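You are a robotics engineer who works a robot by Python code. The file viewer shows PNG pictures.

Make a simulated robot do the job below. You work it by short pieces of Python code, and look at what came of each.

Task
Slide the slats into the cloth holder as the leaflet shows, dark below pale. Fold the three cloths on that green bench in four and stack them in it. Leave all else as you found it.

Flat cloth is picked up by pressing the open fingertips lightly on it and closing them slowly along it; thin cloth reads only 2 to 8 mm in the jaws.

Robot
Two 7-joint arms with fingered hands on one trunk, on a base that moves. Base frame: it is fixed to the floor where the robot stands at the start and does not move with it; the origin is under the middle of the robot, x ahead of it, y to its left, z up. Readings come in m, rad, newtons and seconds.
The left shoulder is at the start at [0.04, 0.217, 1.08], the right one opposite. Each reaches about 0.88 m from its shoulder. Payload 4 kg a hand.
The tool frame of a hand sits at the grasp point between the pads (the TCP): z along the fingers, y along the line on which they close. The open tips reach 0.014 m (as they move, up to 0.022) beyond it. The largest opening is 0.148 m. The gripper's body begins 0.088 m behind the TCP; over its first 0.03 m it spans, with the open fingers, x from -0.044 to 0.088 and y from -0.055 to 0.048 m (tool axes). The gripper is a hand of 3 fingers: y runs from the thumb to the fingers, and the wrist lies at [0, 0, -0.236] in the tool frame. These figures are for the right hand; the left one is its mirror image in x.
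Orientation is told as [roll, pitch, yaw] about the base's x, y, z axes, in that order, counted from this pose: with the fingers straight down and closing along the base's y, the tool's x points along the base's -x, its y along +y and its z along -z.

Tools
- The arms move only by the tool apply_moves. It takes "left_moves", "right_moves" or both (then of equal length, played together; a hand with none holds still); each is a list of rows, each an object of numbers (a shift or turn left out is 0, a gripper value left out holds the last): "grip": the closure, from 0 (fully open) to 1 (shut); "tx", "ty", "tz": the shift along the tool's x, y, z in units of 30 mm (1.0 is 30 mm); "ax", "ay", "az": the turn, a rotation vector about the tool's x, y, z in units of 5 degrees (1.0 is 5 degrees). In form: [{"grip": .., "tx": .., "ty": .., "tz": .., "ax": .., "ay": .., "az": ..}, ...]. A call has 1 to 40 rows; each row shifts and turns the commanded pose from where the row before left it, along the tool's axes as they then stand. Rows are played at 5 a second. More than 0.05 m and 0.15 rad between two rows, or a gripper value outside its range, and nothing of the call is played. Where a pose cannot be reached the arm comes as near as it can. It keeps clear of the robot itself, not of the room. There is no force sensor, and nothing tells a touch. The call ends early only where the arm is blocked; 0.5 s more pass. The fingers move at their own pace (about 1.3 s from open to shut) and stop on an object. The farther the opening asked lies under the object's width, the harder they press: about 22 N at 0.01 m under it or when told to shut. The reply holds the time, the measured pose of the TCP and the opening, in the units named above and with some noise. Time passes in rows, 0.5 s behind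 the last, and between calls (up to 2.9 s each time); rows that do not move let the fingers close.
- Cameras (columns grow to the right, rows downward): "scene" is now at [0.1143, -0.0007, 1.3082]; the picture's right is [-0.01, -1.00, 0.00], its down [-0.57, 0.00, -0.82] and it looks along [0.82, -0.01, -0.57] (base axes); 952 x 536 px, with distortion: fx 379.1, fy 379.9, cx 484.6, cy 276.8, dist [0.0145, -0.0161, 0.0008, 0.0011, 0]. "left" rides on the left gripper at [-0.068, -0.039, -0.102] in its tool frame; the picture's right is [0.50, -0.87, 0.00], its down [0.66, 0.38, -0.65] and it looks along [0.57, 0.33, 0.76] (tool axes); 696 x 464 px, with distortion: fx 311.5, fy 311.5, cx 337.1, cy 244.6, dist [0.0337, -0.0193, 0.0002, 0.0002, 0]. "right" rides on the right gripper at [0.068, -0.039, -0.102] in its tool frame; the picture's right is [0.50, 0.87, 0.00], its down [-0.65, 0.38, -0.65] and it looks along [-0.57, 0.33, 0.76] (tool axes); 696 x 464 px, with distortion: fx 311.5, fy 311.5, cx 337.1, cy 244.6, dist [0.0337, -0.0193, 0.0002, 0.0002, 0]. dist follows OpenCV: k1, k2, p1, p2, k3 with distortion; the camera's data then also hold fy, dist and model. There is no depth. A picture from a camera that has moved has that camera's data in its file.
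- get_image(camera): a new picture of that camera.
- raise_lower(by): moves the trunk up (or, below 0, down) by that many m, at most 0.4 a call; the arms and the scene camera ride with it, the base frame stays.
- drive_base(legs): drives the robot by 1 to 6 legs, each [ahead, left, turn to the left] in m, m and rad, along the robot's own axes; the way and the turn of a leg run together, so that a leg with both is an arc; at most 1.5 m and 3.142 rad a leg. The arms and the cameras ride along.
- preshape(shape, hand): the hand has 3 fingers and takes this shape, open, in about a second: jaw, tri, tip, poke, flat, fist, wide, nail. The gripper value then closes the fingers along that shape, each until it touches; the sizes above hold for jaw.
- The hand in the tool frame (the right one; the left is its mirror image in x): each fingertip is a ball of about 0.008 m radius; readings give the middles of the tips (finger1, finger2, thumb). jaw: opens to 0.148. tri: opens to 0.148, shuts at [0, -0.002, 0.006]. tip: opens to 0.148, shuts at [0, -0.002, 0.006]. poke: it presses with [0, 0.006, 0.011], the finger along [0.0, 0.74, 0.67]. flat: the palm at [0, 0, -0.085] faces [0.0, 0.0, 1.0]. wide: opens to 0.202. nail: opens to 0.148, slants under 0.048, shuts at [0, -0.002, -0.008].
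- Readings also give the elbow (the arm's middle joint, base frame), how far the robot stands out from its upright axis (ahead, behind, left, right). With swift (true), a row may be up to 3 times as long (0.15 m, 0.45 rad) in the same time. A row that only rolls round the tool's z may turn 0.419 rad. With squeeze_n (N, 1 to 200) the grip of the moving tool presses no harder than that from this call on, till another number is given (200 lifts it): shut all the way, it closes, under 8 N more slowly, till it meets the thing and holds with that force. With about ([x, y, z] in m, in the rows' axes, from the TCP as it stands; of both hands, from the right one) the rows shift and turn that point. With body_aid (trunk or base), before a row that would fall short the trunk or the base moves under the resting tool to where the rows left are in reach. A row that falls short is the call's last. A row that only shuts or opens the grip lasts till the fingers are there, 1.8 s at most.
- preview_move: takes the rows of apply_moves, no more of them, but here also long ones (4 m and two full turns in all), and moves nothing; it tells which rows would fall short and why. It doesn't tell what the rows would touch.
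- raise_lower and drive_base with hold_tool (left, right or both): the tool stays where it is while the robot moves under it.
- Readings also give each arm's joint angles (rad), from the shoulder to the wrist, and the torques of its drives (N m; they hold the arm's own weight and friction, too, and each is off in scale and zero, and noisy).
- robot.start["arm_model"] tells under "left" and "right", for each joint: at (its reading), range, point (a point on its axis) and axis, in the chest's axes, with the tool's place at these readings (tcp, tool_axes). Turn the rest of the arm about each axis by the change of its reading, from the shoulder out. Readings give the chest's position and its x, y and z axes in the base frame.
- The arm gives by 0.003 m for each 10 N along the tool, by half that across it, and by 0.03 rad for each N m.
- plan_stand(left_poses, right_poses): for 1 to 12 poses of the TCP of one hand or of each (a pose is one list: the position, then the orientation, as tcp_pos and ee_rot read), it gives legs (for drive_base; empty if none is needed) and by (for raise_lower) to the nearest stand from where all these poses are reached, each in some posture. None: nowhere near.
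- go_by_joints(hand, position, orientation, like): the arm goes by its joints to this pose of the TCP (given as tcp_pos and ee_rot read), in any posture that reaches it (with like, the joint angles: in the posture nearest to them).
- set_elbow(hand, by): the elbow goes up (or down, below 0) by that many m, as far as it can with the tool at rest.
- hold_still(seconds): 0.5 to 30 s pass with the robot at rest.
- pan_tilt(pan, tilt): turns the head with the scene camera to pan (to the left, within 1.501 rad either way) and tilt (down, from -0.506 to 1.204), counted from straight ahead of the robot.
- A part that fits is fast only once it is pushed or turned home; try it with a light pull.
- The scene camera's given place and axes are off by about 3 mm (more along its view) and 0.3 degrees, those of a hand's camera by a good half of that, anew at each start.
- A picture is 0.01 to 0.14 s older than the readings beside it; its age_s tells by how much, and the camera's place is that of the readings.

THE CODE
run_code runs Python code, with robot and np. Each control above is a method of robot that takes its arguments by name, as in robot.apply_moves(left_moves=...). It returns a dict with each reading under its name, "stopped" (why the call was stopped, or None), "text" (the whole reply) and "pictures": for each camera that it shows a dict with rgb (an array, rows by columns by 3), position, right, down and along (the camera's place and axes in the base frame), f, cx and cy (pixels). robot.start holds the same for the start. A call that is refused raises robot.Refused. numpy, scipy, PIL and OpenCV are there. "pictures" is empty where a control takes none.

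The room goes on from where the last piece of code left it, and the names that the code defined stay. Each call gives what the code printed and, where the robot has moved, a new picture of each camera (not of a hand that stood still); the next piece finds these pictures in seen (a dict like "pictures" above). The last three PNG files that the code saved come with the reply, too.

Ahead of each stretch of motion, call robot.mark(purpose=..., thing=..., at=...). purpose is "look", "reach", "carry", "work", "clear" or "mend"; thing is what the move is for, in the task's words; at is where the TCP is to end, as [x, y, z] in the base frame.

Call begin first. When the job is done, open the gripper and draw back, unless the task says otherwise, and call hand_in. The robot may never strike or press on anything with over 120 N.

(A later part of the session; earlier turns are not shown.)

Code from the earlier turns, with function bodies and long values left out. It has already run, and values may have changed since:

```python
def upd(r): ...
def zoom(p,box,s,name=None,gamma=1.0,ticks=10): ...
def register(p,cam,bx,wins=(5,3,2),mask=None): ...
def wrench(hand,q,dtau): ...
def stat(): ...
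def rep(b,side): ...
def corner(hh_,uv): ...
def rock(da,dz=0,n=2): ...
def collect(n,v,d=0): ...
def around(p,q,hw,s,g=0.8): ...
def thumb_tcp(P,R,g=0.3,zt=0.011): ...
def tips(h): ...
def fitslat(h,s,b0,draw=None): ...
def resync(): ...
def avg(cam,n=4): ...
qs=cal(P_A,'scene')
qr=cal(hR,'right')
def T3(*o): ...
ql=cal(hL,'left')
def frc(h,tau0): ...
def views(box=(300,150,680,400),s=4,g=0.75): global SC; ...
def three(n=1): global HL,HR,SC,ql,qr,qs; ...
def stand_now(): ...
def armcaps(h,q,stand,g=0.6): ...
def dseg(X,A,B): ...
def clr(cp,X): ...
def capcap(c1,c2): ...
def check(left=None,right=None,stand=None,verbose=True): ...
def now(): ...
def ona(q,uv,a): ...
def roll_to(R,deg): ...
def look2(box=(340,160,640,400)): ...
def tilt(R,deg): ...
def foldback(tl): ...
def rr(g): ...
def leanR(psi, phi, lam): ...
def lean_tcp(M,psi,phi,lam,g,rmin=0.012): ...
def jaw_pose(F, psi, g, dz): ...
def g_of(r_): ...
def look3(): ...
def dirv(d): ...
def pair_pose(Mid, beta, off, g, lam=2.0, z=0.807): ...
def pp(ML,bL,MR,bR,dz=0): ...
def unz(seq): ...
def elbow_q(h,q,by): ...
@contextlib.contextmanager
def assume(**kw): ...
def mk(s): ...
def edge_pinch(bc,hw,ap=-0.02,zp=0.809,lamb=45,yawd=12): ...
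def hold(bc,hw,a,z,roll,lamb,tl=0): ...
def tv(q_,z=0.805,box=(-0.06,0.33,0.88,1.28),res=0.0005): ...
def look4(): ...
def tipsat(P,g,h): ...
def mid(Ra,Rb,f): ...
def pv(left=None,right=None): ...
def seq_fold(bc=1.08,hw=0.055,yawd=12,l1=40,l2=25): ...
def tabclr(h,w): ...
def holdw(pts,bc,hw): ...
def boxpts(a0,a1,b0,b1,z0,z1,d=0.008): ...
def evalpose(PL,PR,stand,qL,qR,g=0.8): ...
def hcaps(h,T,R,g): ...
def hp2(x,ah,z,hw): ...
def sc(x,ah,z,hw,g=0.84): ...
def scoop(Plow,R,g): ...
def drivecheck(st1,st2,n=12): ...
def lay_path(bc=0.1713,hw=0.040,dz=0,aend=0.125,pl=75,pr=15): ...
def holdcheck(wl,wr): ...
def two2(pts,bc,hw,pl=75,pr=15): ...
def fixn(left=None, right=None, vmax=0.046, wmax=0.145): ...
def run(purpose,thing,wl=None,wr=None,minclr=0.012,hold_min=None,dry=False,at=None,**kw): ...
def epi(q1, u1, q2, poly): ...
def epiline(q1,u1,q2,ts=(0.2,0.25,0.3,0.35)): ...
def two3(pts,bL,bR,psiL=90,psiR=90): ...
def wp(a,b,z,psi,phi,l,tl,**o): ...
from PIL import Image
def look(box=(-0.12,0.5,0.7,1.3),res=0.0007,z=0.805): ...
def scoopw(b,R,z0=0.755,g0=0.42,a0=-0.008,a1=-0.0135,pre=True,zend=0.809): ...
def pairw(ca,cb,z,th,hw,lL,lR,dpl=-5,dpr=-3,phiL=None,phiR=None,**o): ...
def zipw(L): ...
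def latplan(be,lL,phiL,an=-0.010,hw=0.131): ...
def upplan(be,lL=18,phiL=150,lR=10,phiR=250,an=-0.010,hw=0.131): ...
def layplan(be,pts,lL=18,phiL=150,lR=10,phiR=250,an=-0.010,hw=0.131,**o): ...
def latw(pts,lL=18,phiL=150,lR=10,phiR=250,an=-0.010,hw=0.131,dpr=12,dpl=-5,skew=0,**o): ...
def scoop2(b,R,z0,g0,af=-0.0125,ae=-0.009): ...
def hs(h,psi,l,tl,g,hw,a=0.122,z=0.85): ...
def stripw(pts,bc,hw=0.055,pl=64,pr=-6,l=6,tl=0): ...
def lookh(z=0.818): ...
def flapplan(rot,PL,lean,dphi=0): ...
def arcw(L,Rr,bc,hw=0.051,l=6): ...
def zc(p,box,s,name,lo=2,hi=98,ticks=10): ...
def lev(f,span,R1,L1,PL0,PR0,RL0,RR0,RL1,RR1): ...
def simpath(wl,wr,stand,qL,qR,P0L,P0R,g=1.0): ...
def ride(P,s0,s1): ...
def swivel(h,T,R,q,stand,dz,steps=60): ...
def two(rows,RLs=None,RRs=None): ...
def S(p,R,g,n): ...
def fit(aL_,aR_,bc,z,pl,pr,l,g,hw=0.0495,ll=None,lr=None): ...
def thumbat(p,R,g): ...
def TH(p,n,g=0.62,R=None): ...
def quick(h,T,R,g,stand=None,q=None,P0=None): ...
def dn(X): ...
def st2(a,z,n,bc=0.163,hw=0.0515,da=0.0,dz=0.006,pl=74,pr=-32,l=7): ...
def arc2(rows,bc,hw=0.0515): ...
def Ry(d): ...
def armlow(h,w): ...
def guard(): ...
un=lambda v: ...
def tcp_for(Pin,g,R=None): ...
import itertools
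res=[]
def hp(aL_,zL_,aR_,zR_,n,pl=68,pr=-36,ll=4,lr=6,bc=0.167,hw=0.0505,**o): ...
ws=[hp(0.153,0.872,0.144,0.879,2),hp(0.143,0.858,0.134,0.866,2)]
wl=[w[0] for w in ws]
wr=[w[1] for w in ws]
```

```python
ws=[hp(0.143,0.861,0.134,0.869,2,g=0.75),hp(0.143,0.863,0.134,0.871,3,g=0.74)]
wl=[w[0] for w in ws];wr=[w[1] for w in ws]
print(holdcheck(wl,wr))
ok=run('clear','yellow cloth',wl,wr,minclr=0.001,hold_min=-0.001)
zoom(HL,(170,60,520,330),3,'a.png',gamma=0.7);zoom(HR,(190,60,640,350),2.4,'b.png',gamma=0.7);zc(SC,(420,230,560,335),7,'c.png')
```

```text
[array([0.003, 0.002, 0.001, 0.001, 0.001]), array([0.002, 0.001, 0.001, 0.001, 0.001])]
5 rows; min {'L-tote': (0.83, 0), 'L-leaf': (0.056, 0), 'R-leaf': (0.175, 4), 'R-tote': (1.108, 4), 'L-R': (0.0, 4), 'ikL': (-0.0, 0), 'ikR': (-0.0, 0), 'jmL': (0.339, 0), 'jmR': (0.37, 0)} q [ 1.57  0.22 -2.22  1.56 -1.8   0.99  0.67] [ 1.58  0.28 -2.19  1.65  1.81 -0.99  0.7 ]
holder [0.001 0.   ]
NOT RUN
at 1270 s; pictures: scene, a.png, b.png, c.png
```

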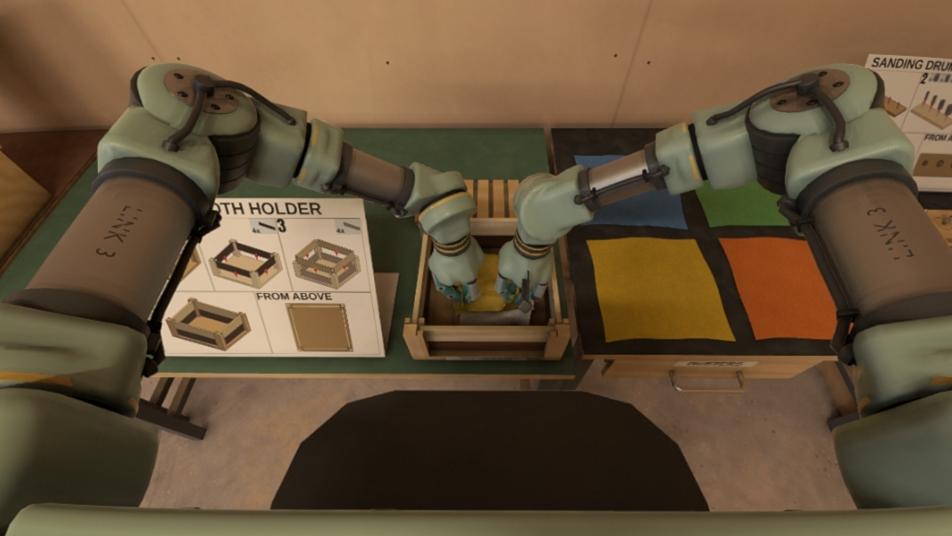

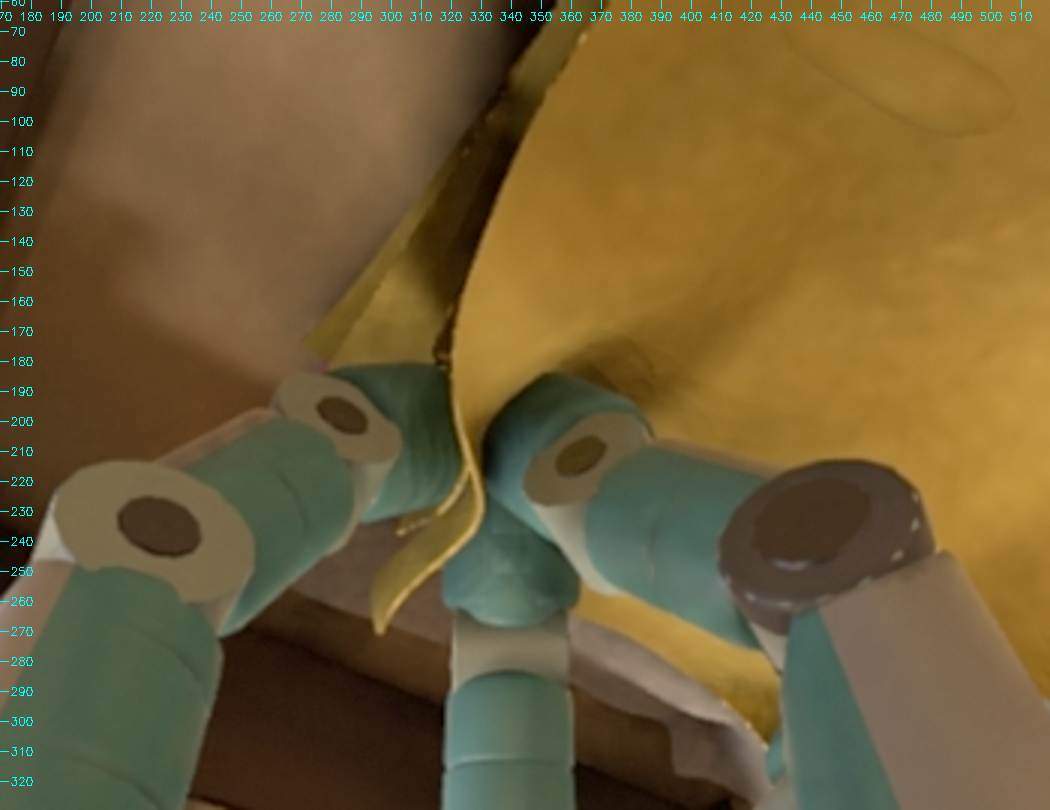

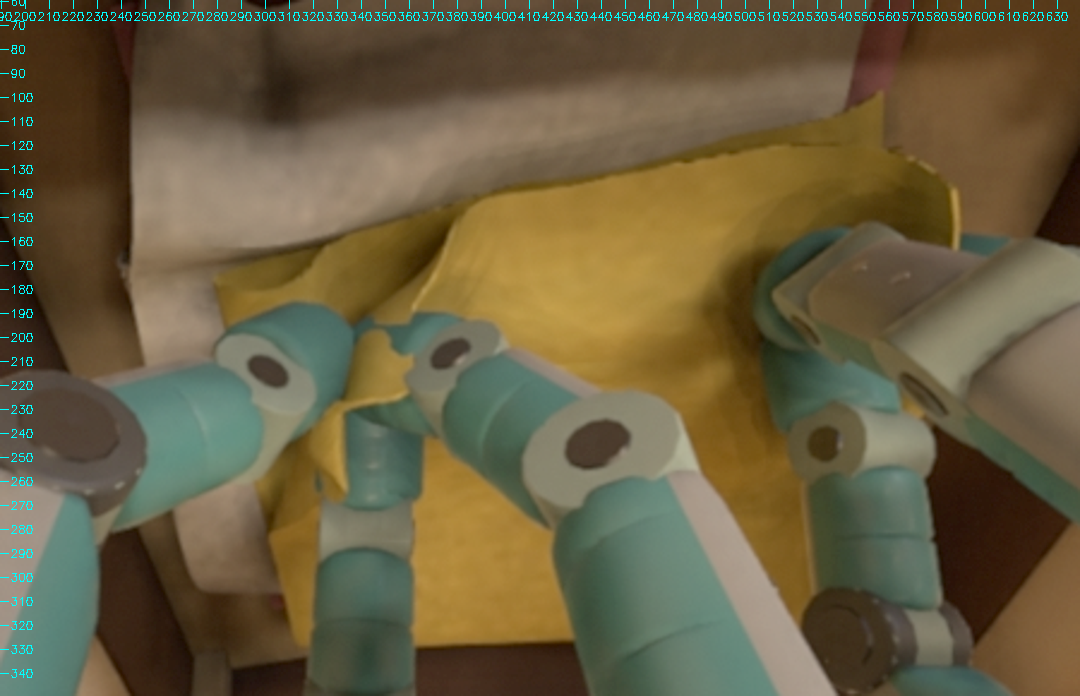

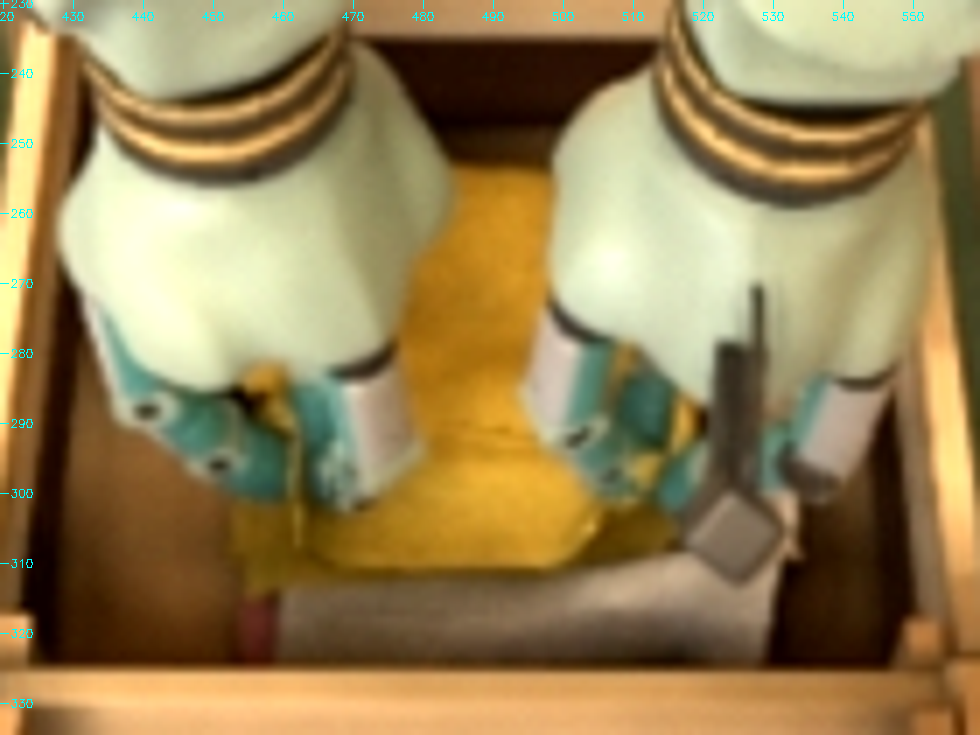

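```python
ws=[hp(0.143,0.861,0.134,0.869,2,g=0.76,pl=66,pr=-39),hp(0.143,0.863,0.134,0.871,3,g=0.74,pl=64,pr=-42)]
wl=[w[0] for w in ws];wr=[w[1] for w in ws]
print(holdcheck(wl,wr))
ok=run('clear','yellow cloth',wl,wr,minclr=0.001,hold_min=-0.001)
zoom(HL,(170,60,520,330),3,'a.png',gamma=0.7);zoom(HR,(190,60,640,350),2.4,'b.png',gamma=0.7);zc(SC,(420,230,560,335),7,'c.png')
```

```text
[array([0.003, 0.001, 0.001, 0.001, 0.   ]), array([0.003, 0.002, 0.003, 0.003, 0.004])]
5 rows; min {'L-tote': (0.83, 0), 'L-leaf': (0.056, 0), 'R-leaf': (0.173, 4), 'R-tote': (1.106, 4), 'L-R': (0.003, 1), 'ikL': (-0.0, 0), 'ikR': (-0.0, 0), 'jmL': (0.336, 4), 'jmR': (0.361, 4)} q [ 1.58  0.21 -2.23  1.56 -1.8   0.99  0.6 ] [ 1.58  0.28 -2.2   1.65  1.82 -0.98  0.8 ]
holder [0.    0.001]
left [0.1427 0.2176 0.8634] [-1.79  3.82 63.93] gap 0.0375 q [ 1.59  0.22 -2.23  1.59 -1.81  0.99  0.62]
   err mm [-0.3  0.1  0.4] deg [-0.22  0.21 -0.02]
right [0.1339 0.1152 0.8699] [  4.53   3.64 -41.82] gap 0.0395 q [ 1.6   0.28 -2.21  1.67  1.8  -0.98  0.82]
   err mm [-0.1 -1.3 -1.1] deg [-0.2  -0.11  0.03]
at 1272 s; pictures: scene, right, left, a.png, b.png, c.png
```

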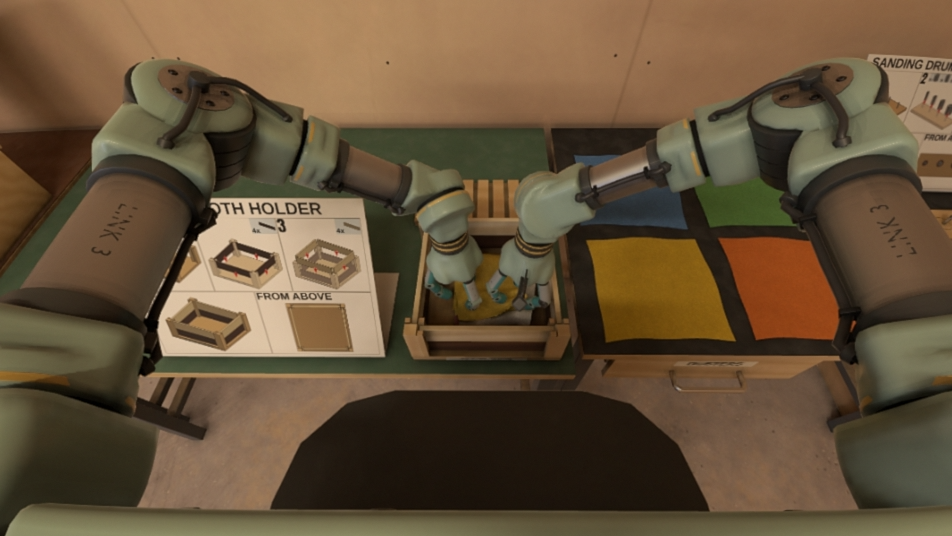

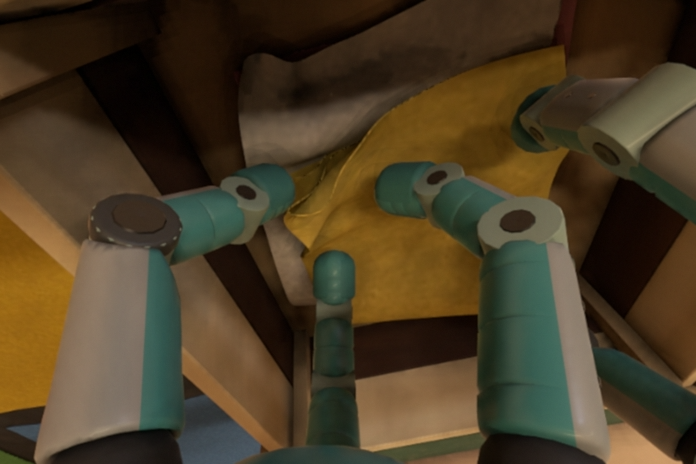

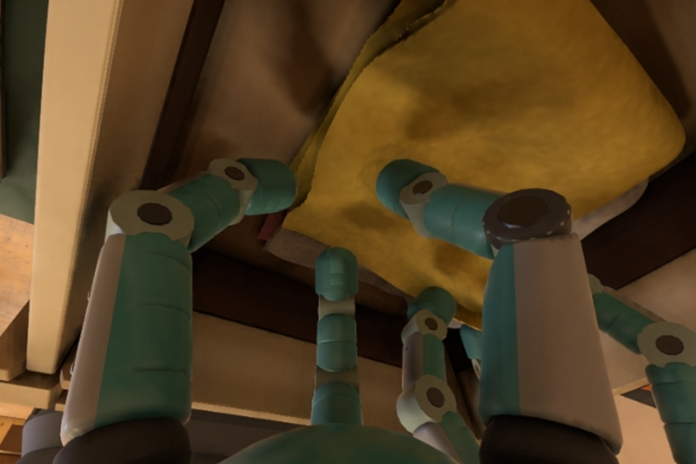

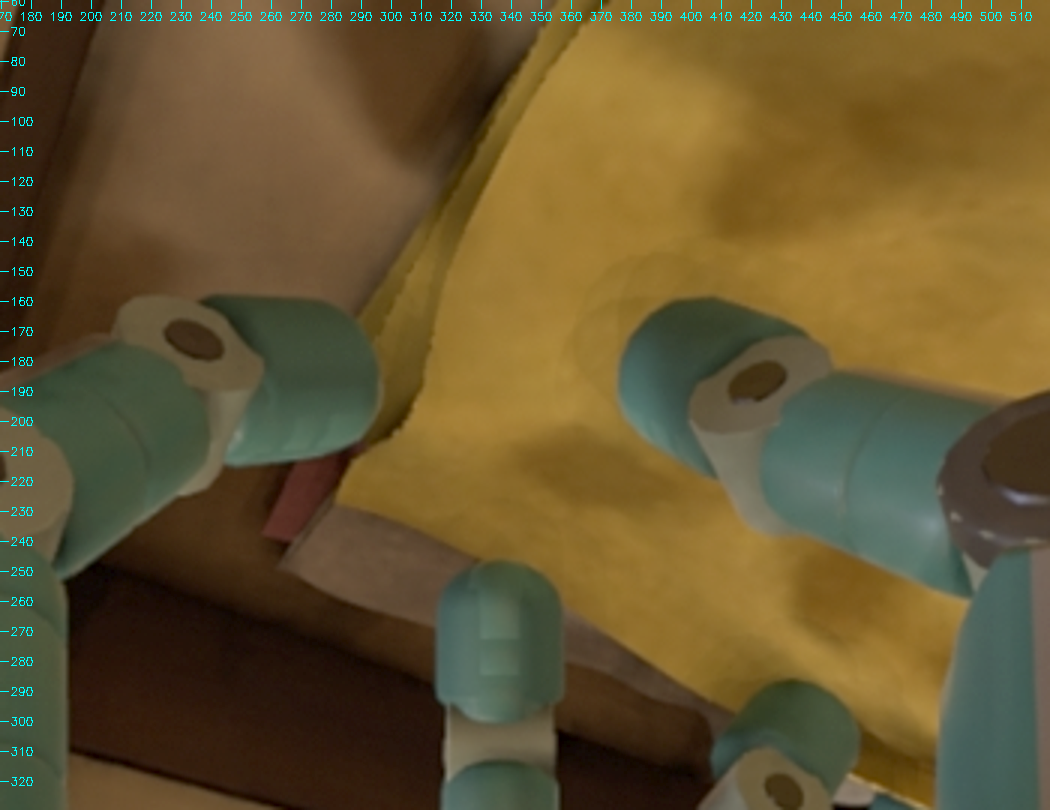

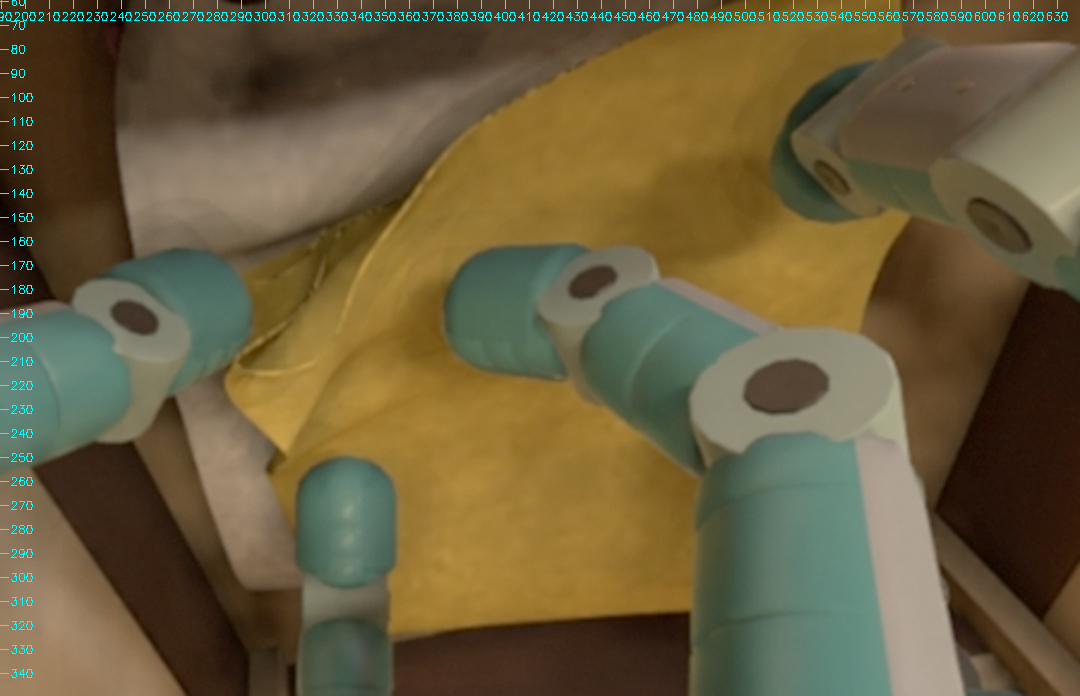

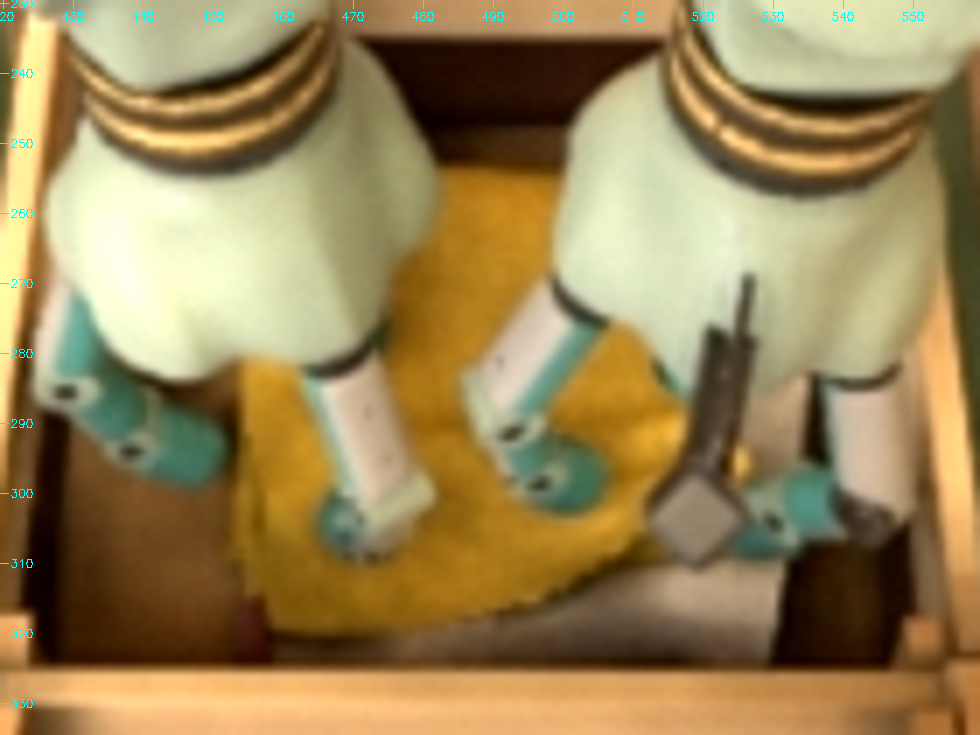

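```python
ws=[hp(0.143,0.90,0.132,0.905,2,pl=64,pr=-42,g=0.74),hp(0.135,0.955,0.127,0.958,2,pl=64,pr=-38,g=0.72,hw=0.054,ll=5,lr=8)]
wl=[w[0] for w in ws];wr=[w[1] for w in ws]
print(holdcheck(wl,wr))
ok=run('clear','yellow cloth',wl,wr,minclr=0.001,hold_min=-0.002)
lookh(0.84);zoom(HR,(190,0,540,270),3,'a.png',gamma=0.7);zc(SC,(420,230,560,335),7,'c.png')
```

```text
[array([0.007, 0.02 , 0.033, 0.046]), array([0.014, 0.023, 0.032, 0.047])]
4 rows; min {'L-tote': (0.833, 0), 'L-leaf': (0.054, 3), 'R-leaf': (0.172, 1), 'R-tote': (1.106, 1), 'L-R': (0.003, 1), 'ikL': (-0.0, 2), 'ikR': (-0.0, 2), 'jmL': (0.346, 0), 'jmR': (0.365, 0)} q [ 1.76  0.29 -2.17  1.73 -1.72  1.08  0.58] [ 1.76  0.36 -2.15  1.81  1.95 -1.05  0.75]
holder [0.007 0.014]
left [0.1348 0.2209 0.9562] [-2.2   4.39 63.87] gap 0.0398 q [ 1.77  0.3  -2.16  1.75 -1.74  1.09  0.6 ]
   err mm [-0.2 -0.1  1.2] deg [ 0.09  0.13 -0.05]
right [0.1259 0.1127 0.96  ] [  6.69   4.83 -37.94] gap 0.0424 q [ 1.76  0.36 -2.14  1.83  1.93 -1.05  0.77]
   err mm [-1.1 -0.3  2. ] deg [ 0.25 -0.01 -0.22]
at 1273 s; pictures: scene, right, left, b.png, a.png, c.png
```

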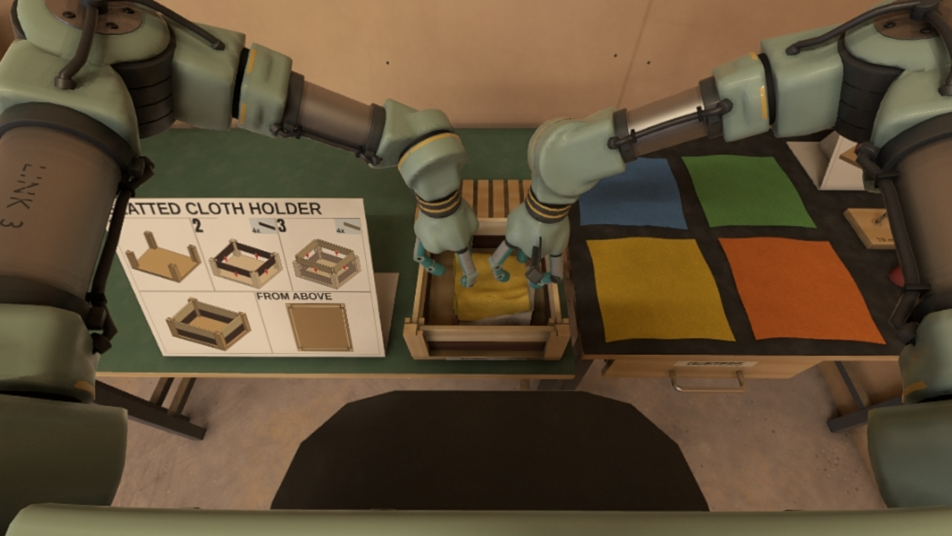

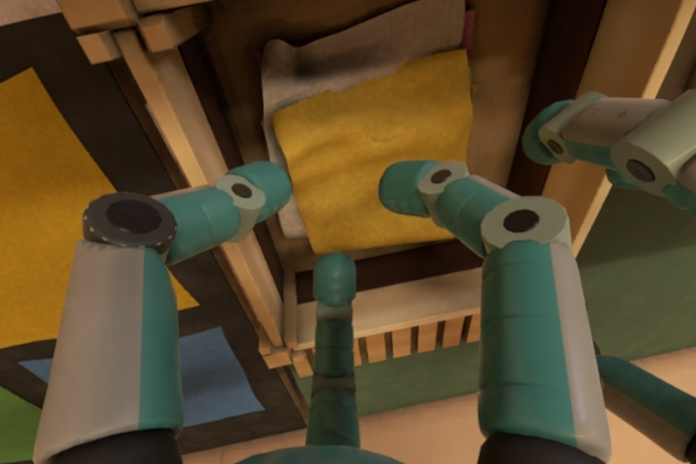

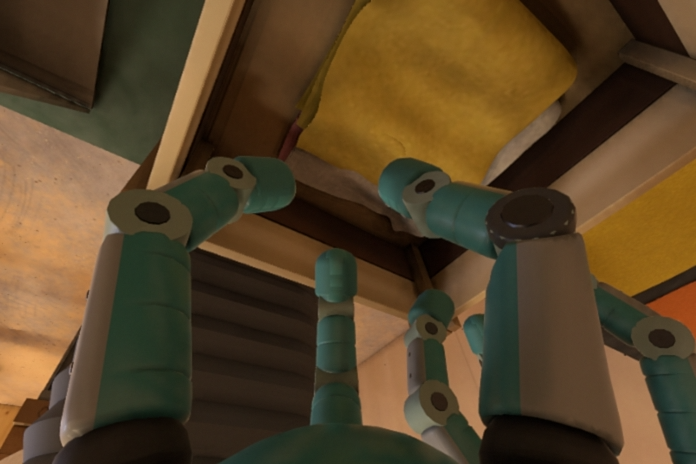

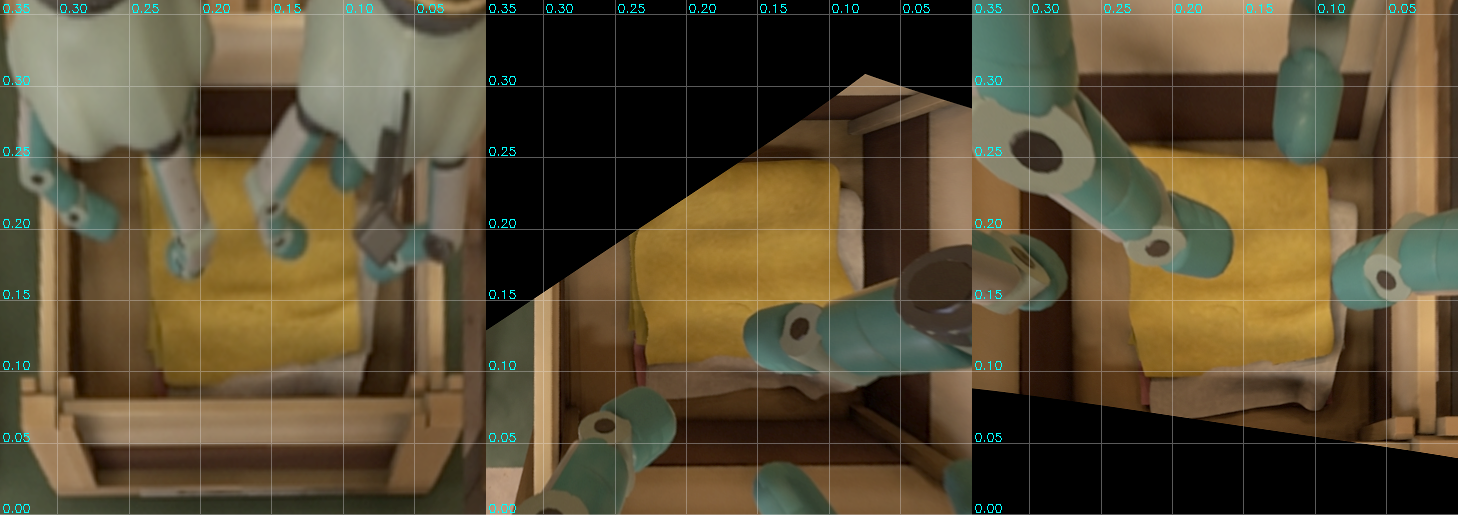

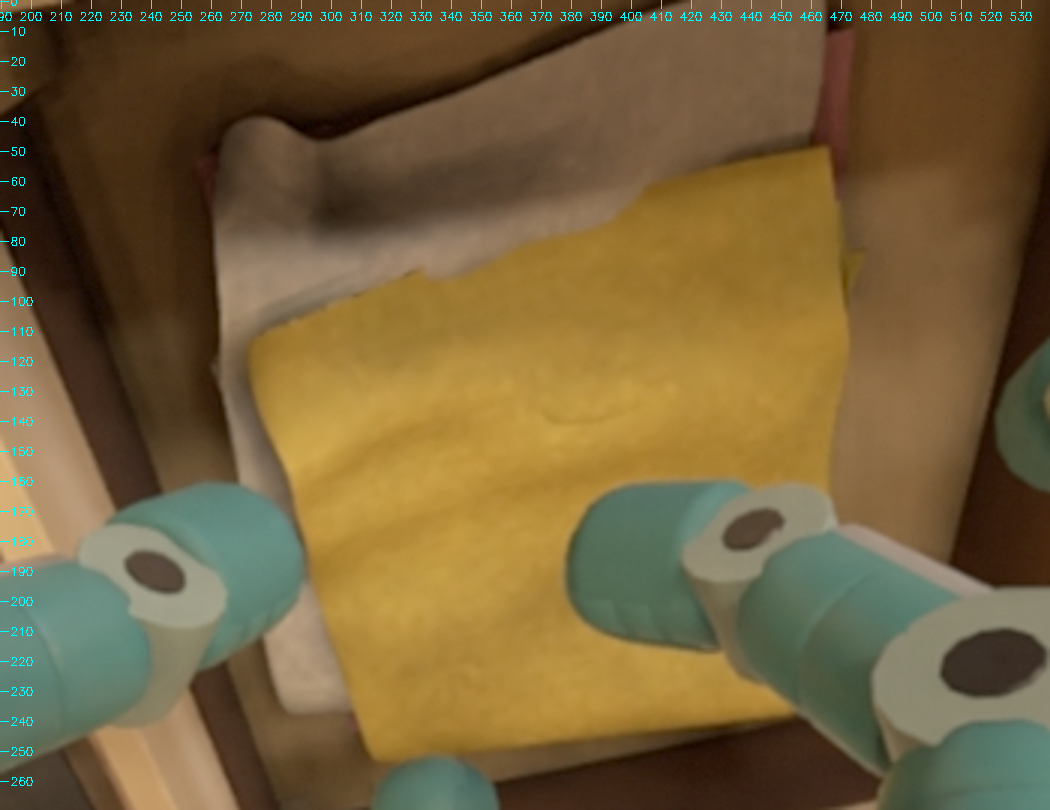

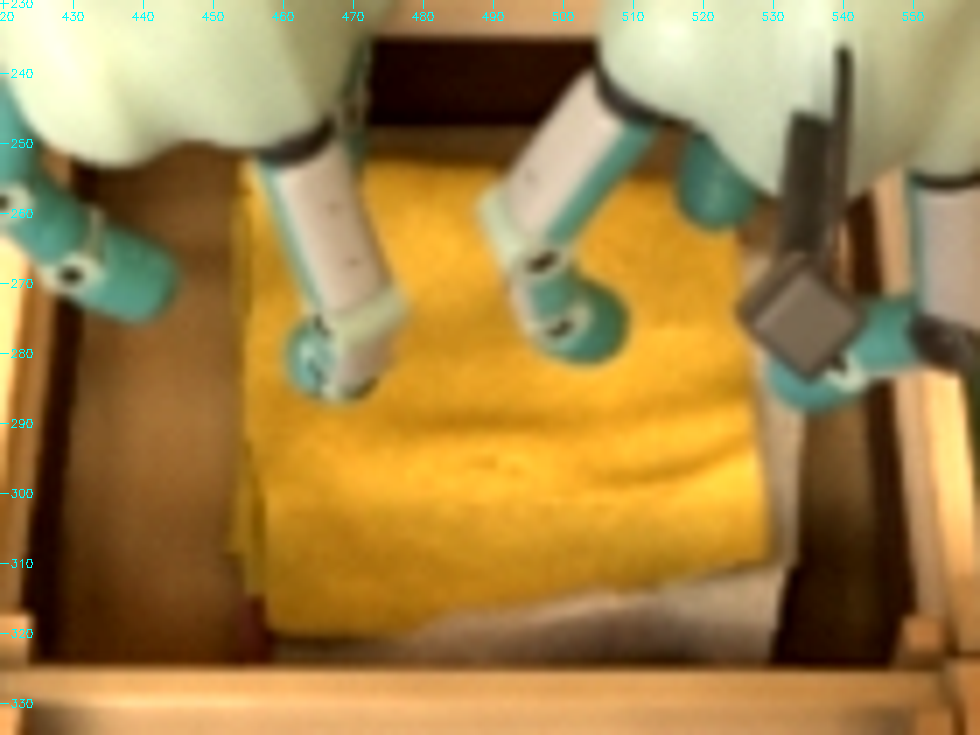

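```python
wl=[(np.array([0.09,0.235,1.05]),leanR(64,110,10),dict(n=3,g=0.55)),(np.array([-0.03,0.33,1.13]),leanR(55,135,25),dict(n=5,g=0.0))]
wr=[(np.array([0.085,0.085,1.05]),leanR(-38,255,12),dict(n=3,g=0.55)),(np.array([-0.03,0.0,1.13]),leanR(-40,225,25),dict(n=5,g=0.0))]
ok=run('clear','yellow cloth',wl,wr,minclr=0.005)
if ok: upd(robot.hold_still(seconds=1.0));three(4)
zoom(SC,(385,165,590,375),5,'a.png',gamma=0.8,ticks=0);Image.fromarray(HL['rgb']).save('b.png');Image.fromarray(HR['rgb']).save('c.png')
```

```text
8 rows; min {'L-tote': (0.76, 7), 'L-leaf': (0.048, 0), 'R-leaf': (0.198, 0), 'R-tote': (1.125, 0), 'L-R': (0.026, 0), 'ikL': (-0.08, 7), 'ikR': (-0.077, 7), 'jmL': (0.158, 4), 'jmR': (0.124, 4)} q [ 2.34  0.89 -2.22  2.36 -1.56  1.07  0.34] [ 2.23  0.98 -2.05  2.39  2.15 -1.22  0.77]
left hand would fall short: row 7, 8 (row 7: joint 4 at its end (1 is at the shoulder); short by 0.028 m and 0.052 rad; the last pose is in reach with the trunk moved by -0.15 m; with body_aid the robot looks for a place from whic
NOT RUN
at 1273 s; pictures: scene, a.png, b.png, c.png
```

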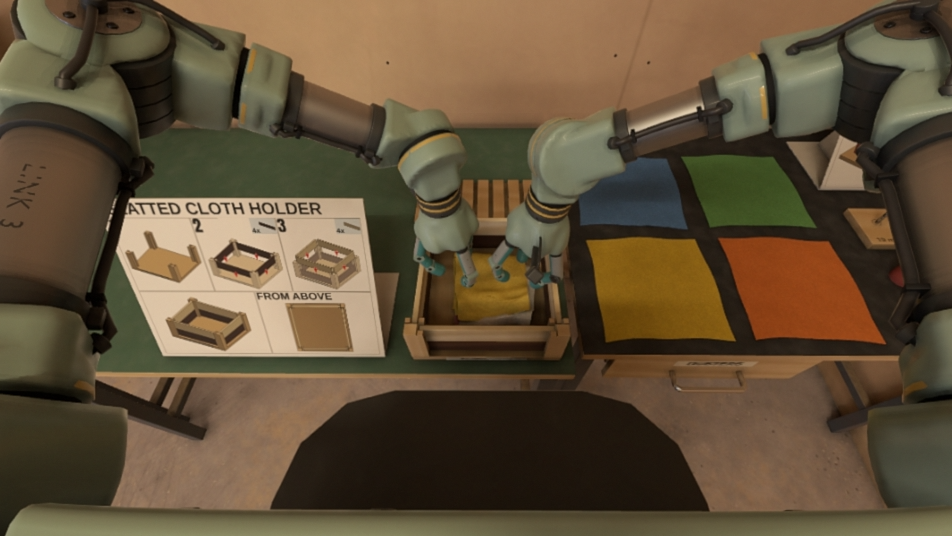

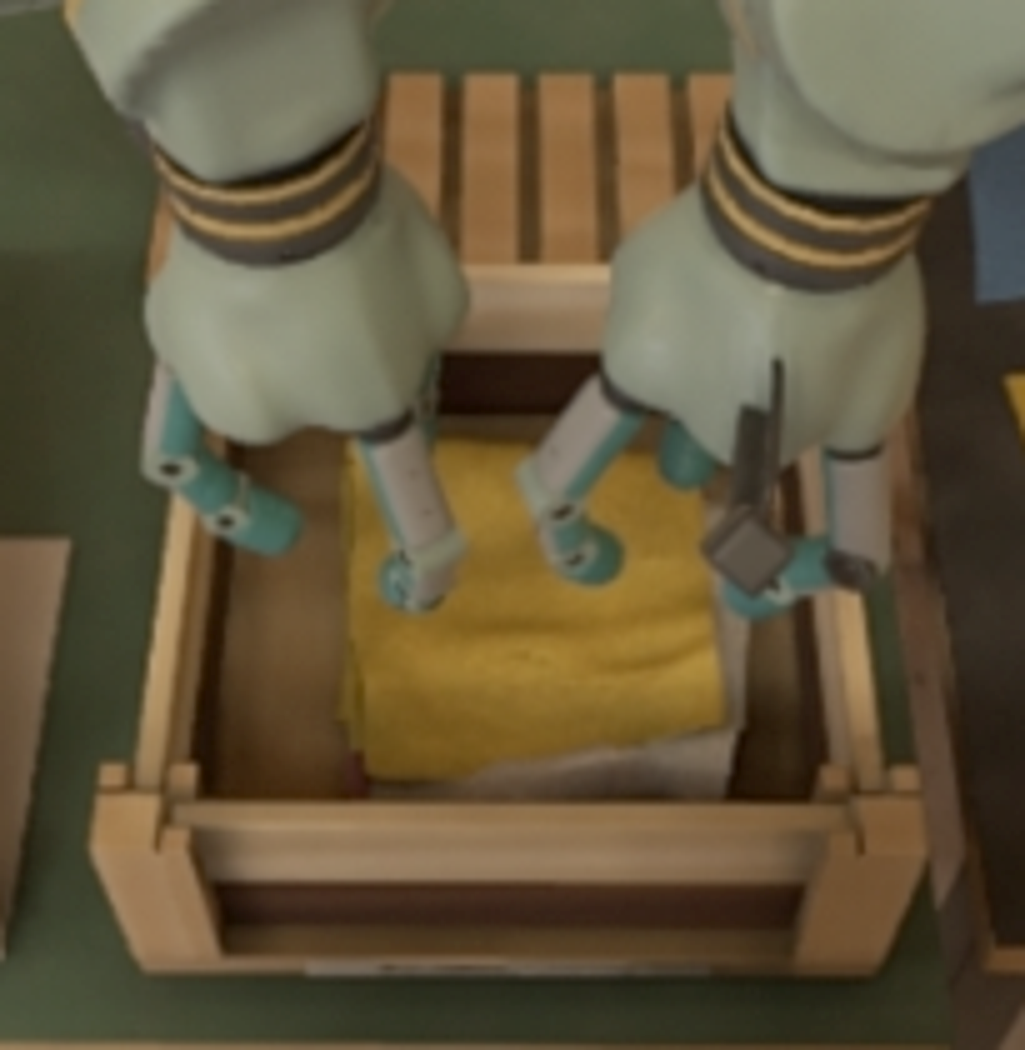

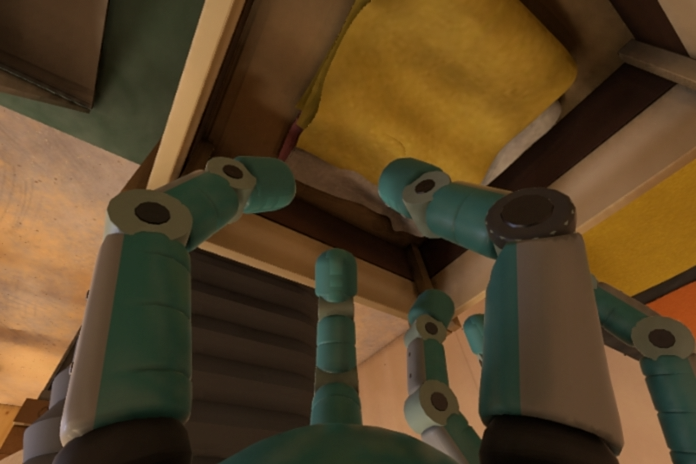

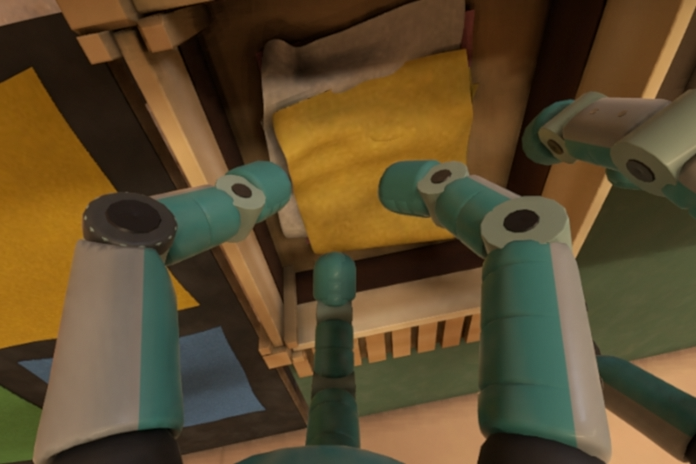

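```python
wl=[(np.array([0.10,0.235,1.05]),leanR(64,105,10),dict(n=3,g=0.55)),(np.array([0.05,0.34,1.17]),leanR(64,110,16),dict(n=5,g=0.0))]
wr=[(np.array([0.095,0.085,1.05]),leanR(-38,258,12),dict(n=3,g=0.55)),(np.array([0.05,-0.01,1.17]),leanR(-38,250,16),dict(n=5,g=0.0))]
ok=run('clear','yellow cloth',wl,wr,minclr=0.005)
if ok: upd(robot.hold_still(seconds=1.0));three(4)
zoom(SC,(385,165,590,375),5,'a.png',gamma=0.8,ticks=0);Image.fromarray(HL['rgb']).save('b.png');Image.fromarray(HR['rgb']).save('c.png')
```

```text
8 rows; min {'L-tote': (0.756, 7), 'L-leaf': (0.048, 0), 'R-leaf': (0.197, 0), 'R-tote': (1.125, 0), 'L-R': (0.026, 0), 'ikL': (-0.0, 5), 'ikR': (-0.0, 4), 'jmL': (0.294, 7), 'jmR': (0.274, 7)} q [ 2.27  0.87 -2.06  2.22 -1.53  1.3   0.37] [ 2.3   0.9  -2.09  2.24  2.34 -1.3   0.65]
left [0.0477 0.3425 1.1697] [-11.63  11.11  62.8 ] gap 0.1476 q [ 2.28  0.89 -2.05  2.24 -1.53  1.32  0.37]
   err mm [-2.3  2.5 -0.3] deg [-0.05  0.05 -0.07]
right [ 0.049  -0.0087  1.1704] [ 15.49   4.84 -37.33] gap 0.1475 q [ 2.3   0.9  -2.07  2.25  2.34 -1.31  0.67]
   err mm [-1.   1.3  0.4] deg [ 0.16 -0.18 -0.01]
at 1277 s; pictures: scene, right, left, a.png, b.png, c.png
```

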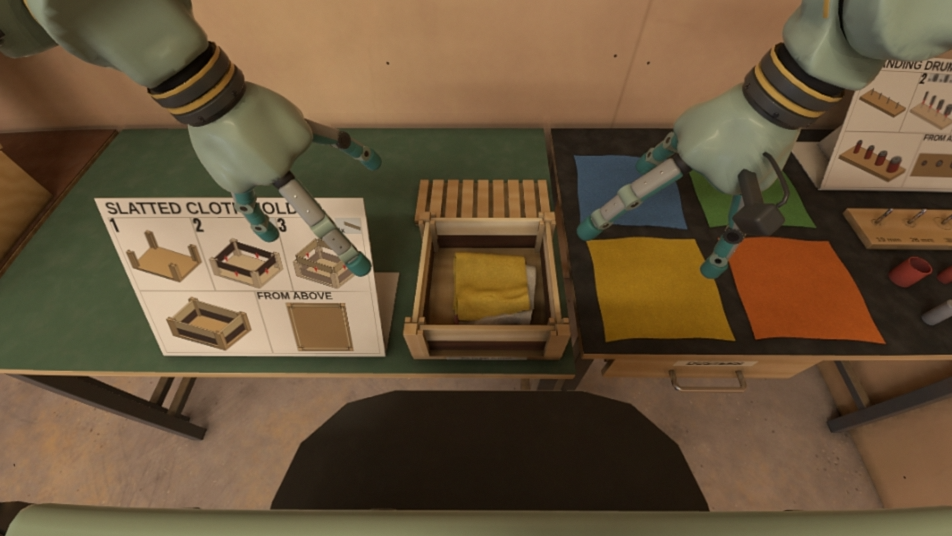

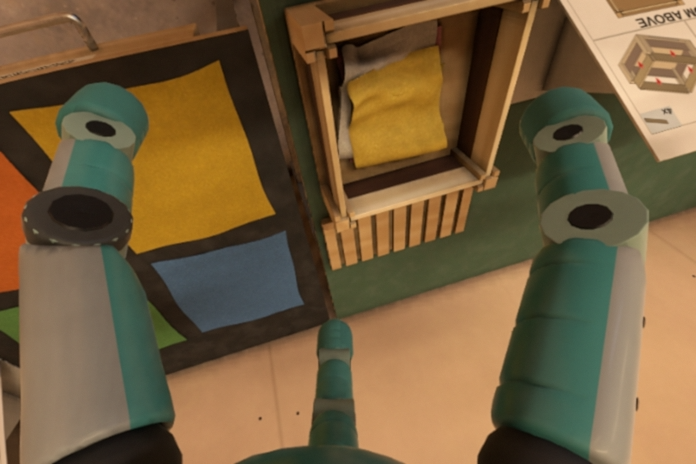

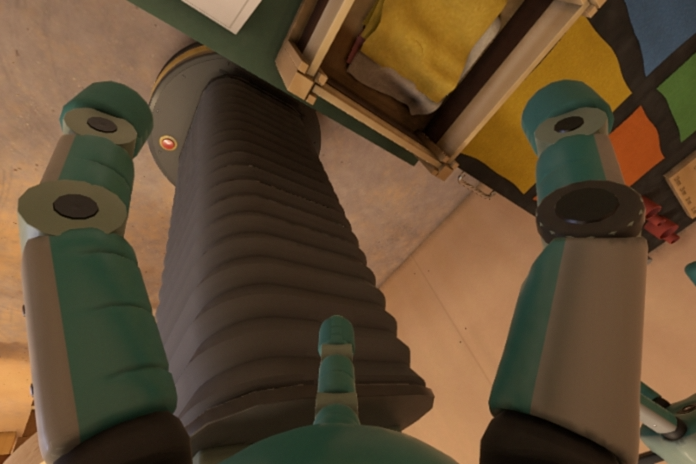

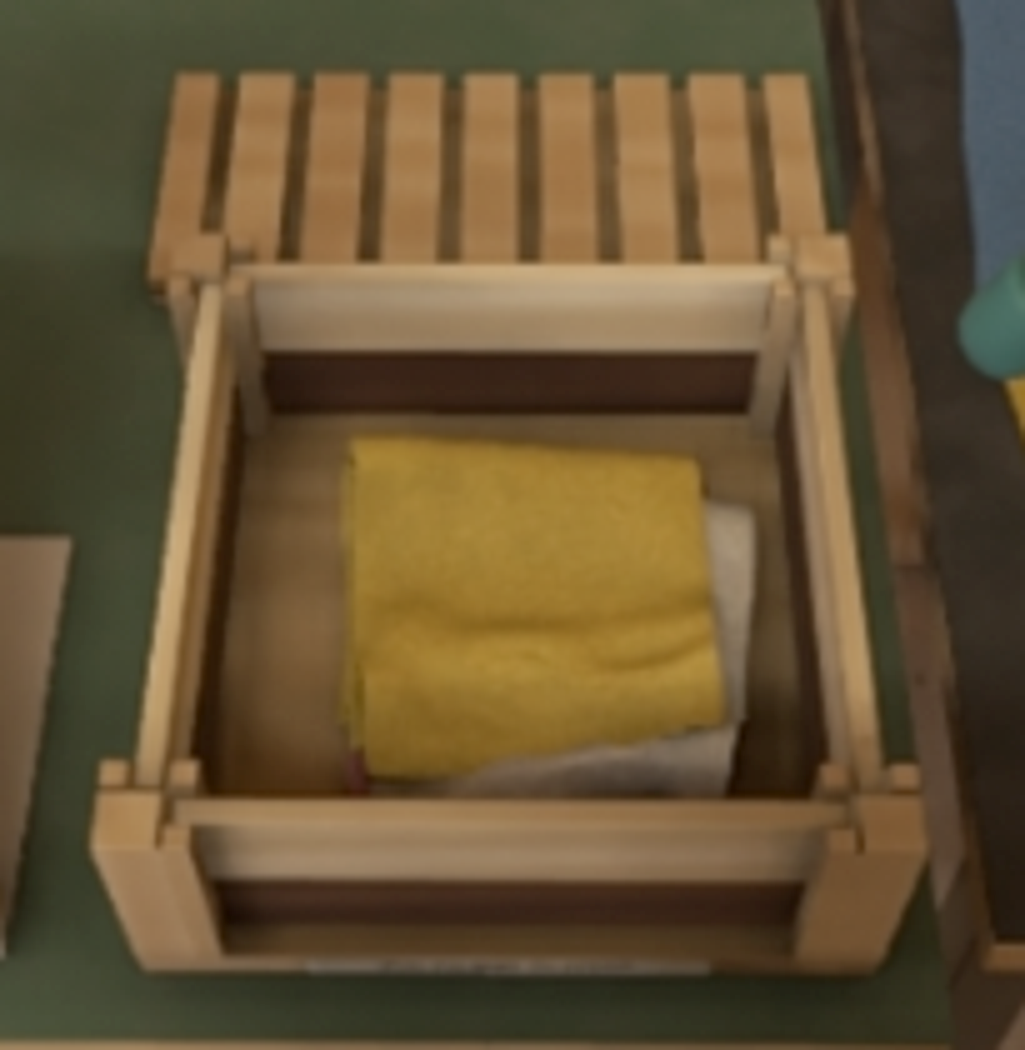

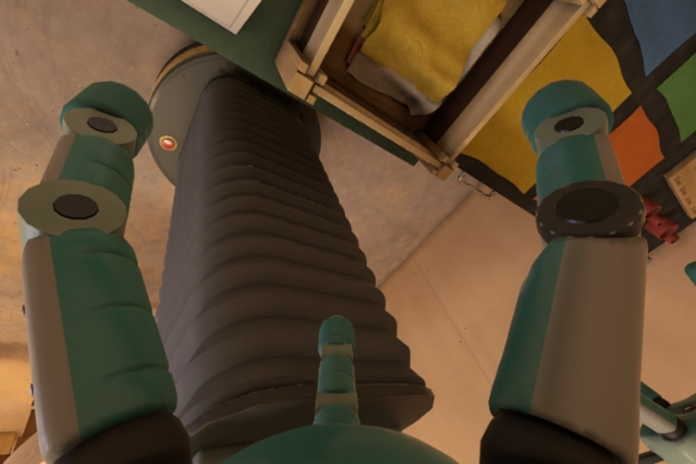

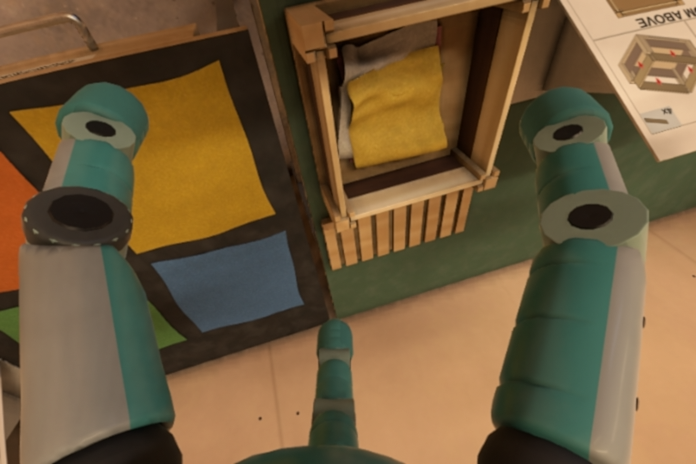

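```python
Image.fromarray(robot.start['pictures']['scene']['rgb']).save('a.png')
lookh(0.835);zoom(HR,(275,0,520,280),4,'c.png',gamma=0.8,ticks=0)
print(T3((qs,(455.5,252.5)),(qr,(447,149))),T3((qs,(524,257)),(qr,(355,167))),T3((qs,(529,309)),(qr,(346,84))),T3((qs,(458.5,320)),(qr,(438,45))))
```

```text
(array([0.2322, 0.2351, 0.8678]), [array([-0.1, -1.3]), array([-0.5, -1.6])]) (array([0.2425, 0.0925, 0.8375]), [array([-0.1, -0.4]), array([-0.2, -0.4])]) (array([0.1142, 0.0893, 0.8425]), [array([-0.1, -0.1]), array([-0.1, -0.2])]) (array([0.0982, 0.2249, 0.8271]), [array([-0.2, -0.6]), array([-0.4, -0.8])])
at 1277 s; pictures: a.png, b.png, c.png
```

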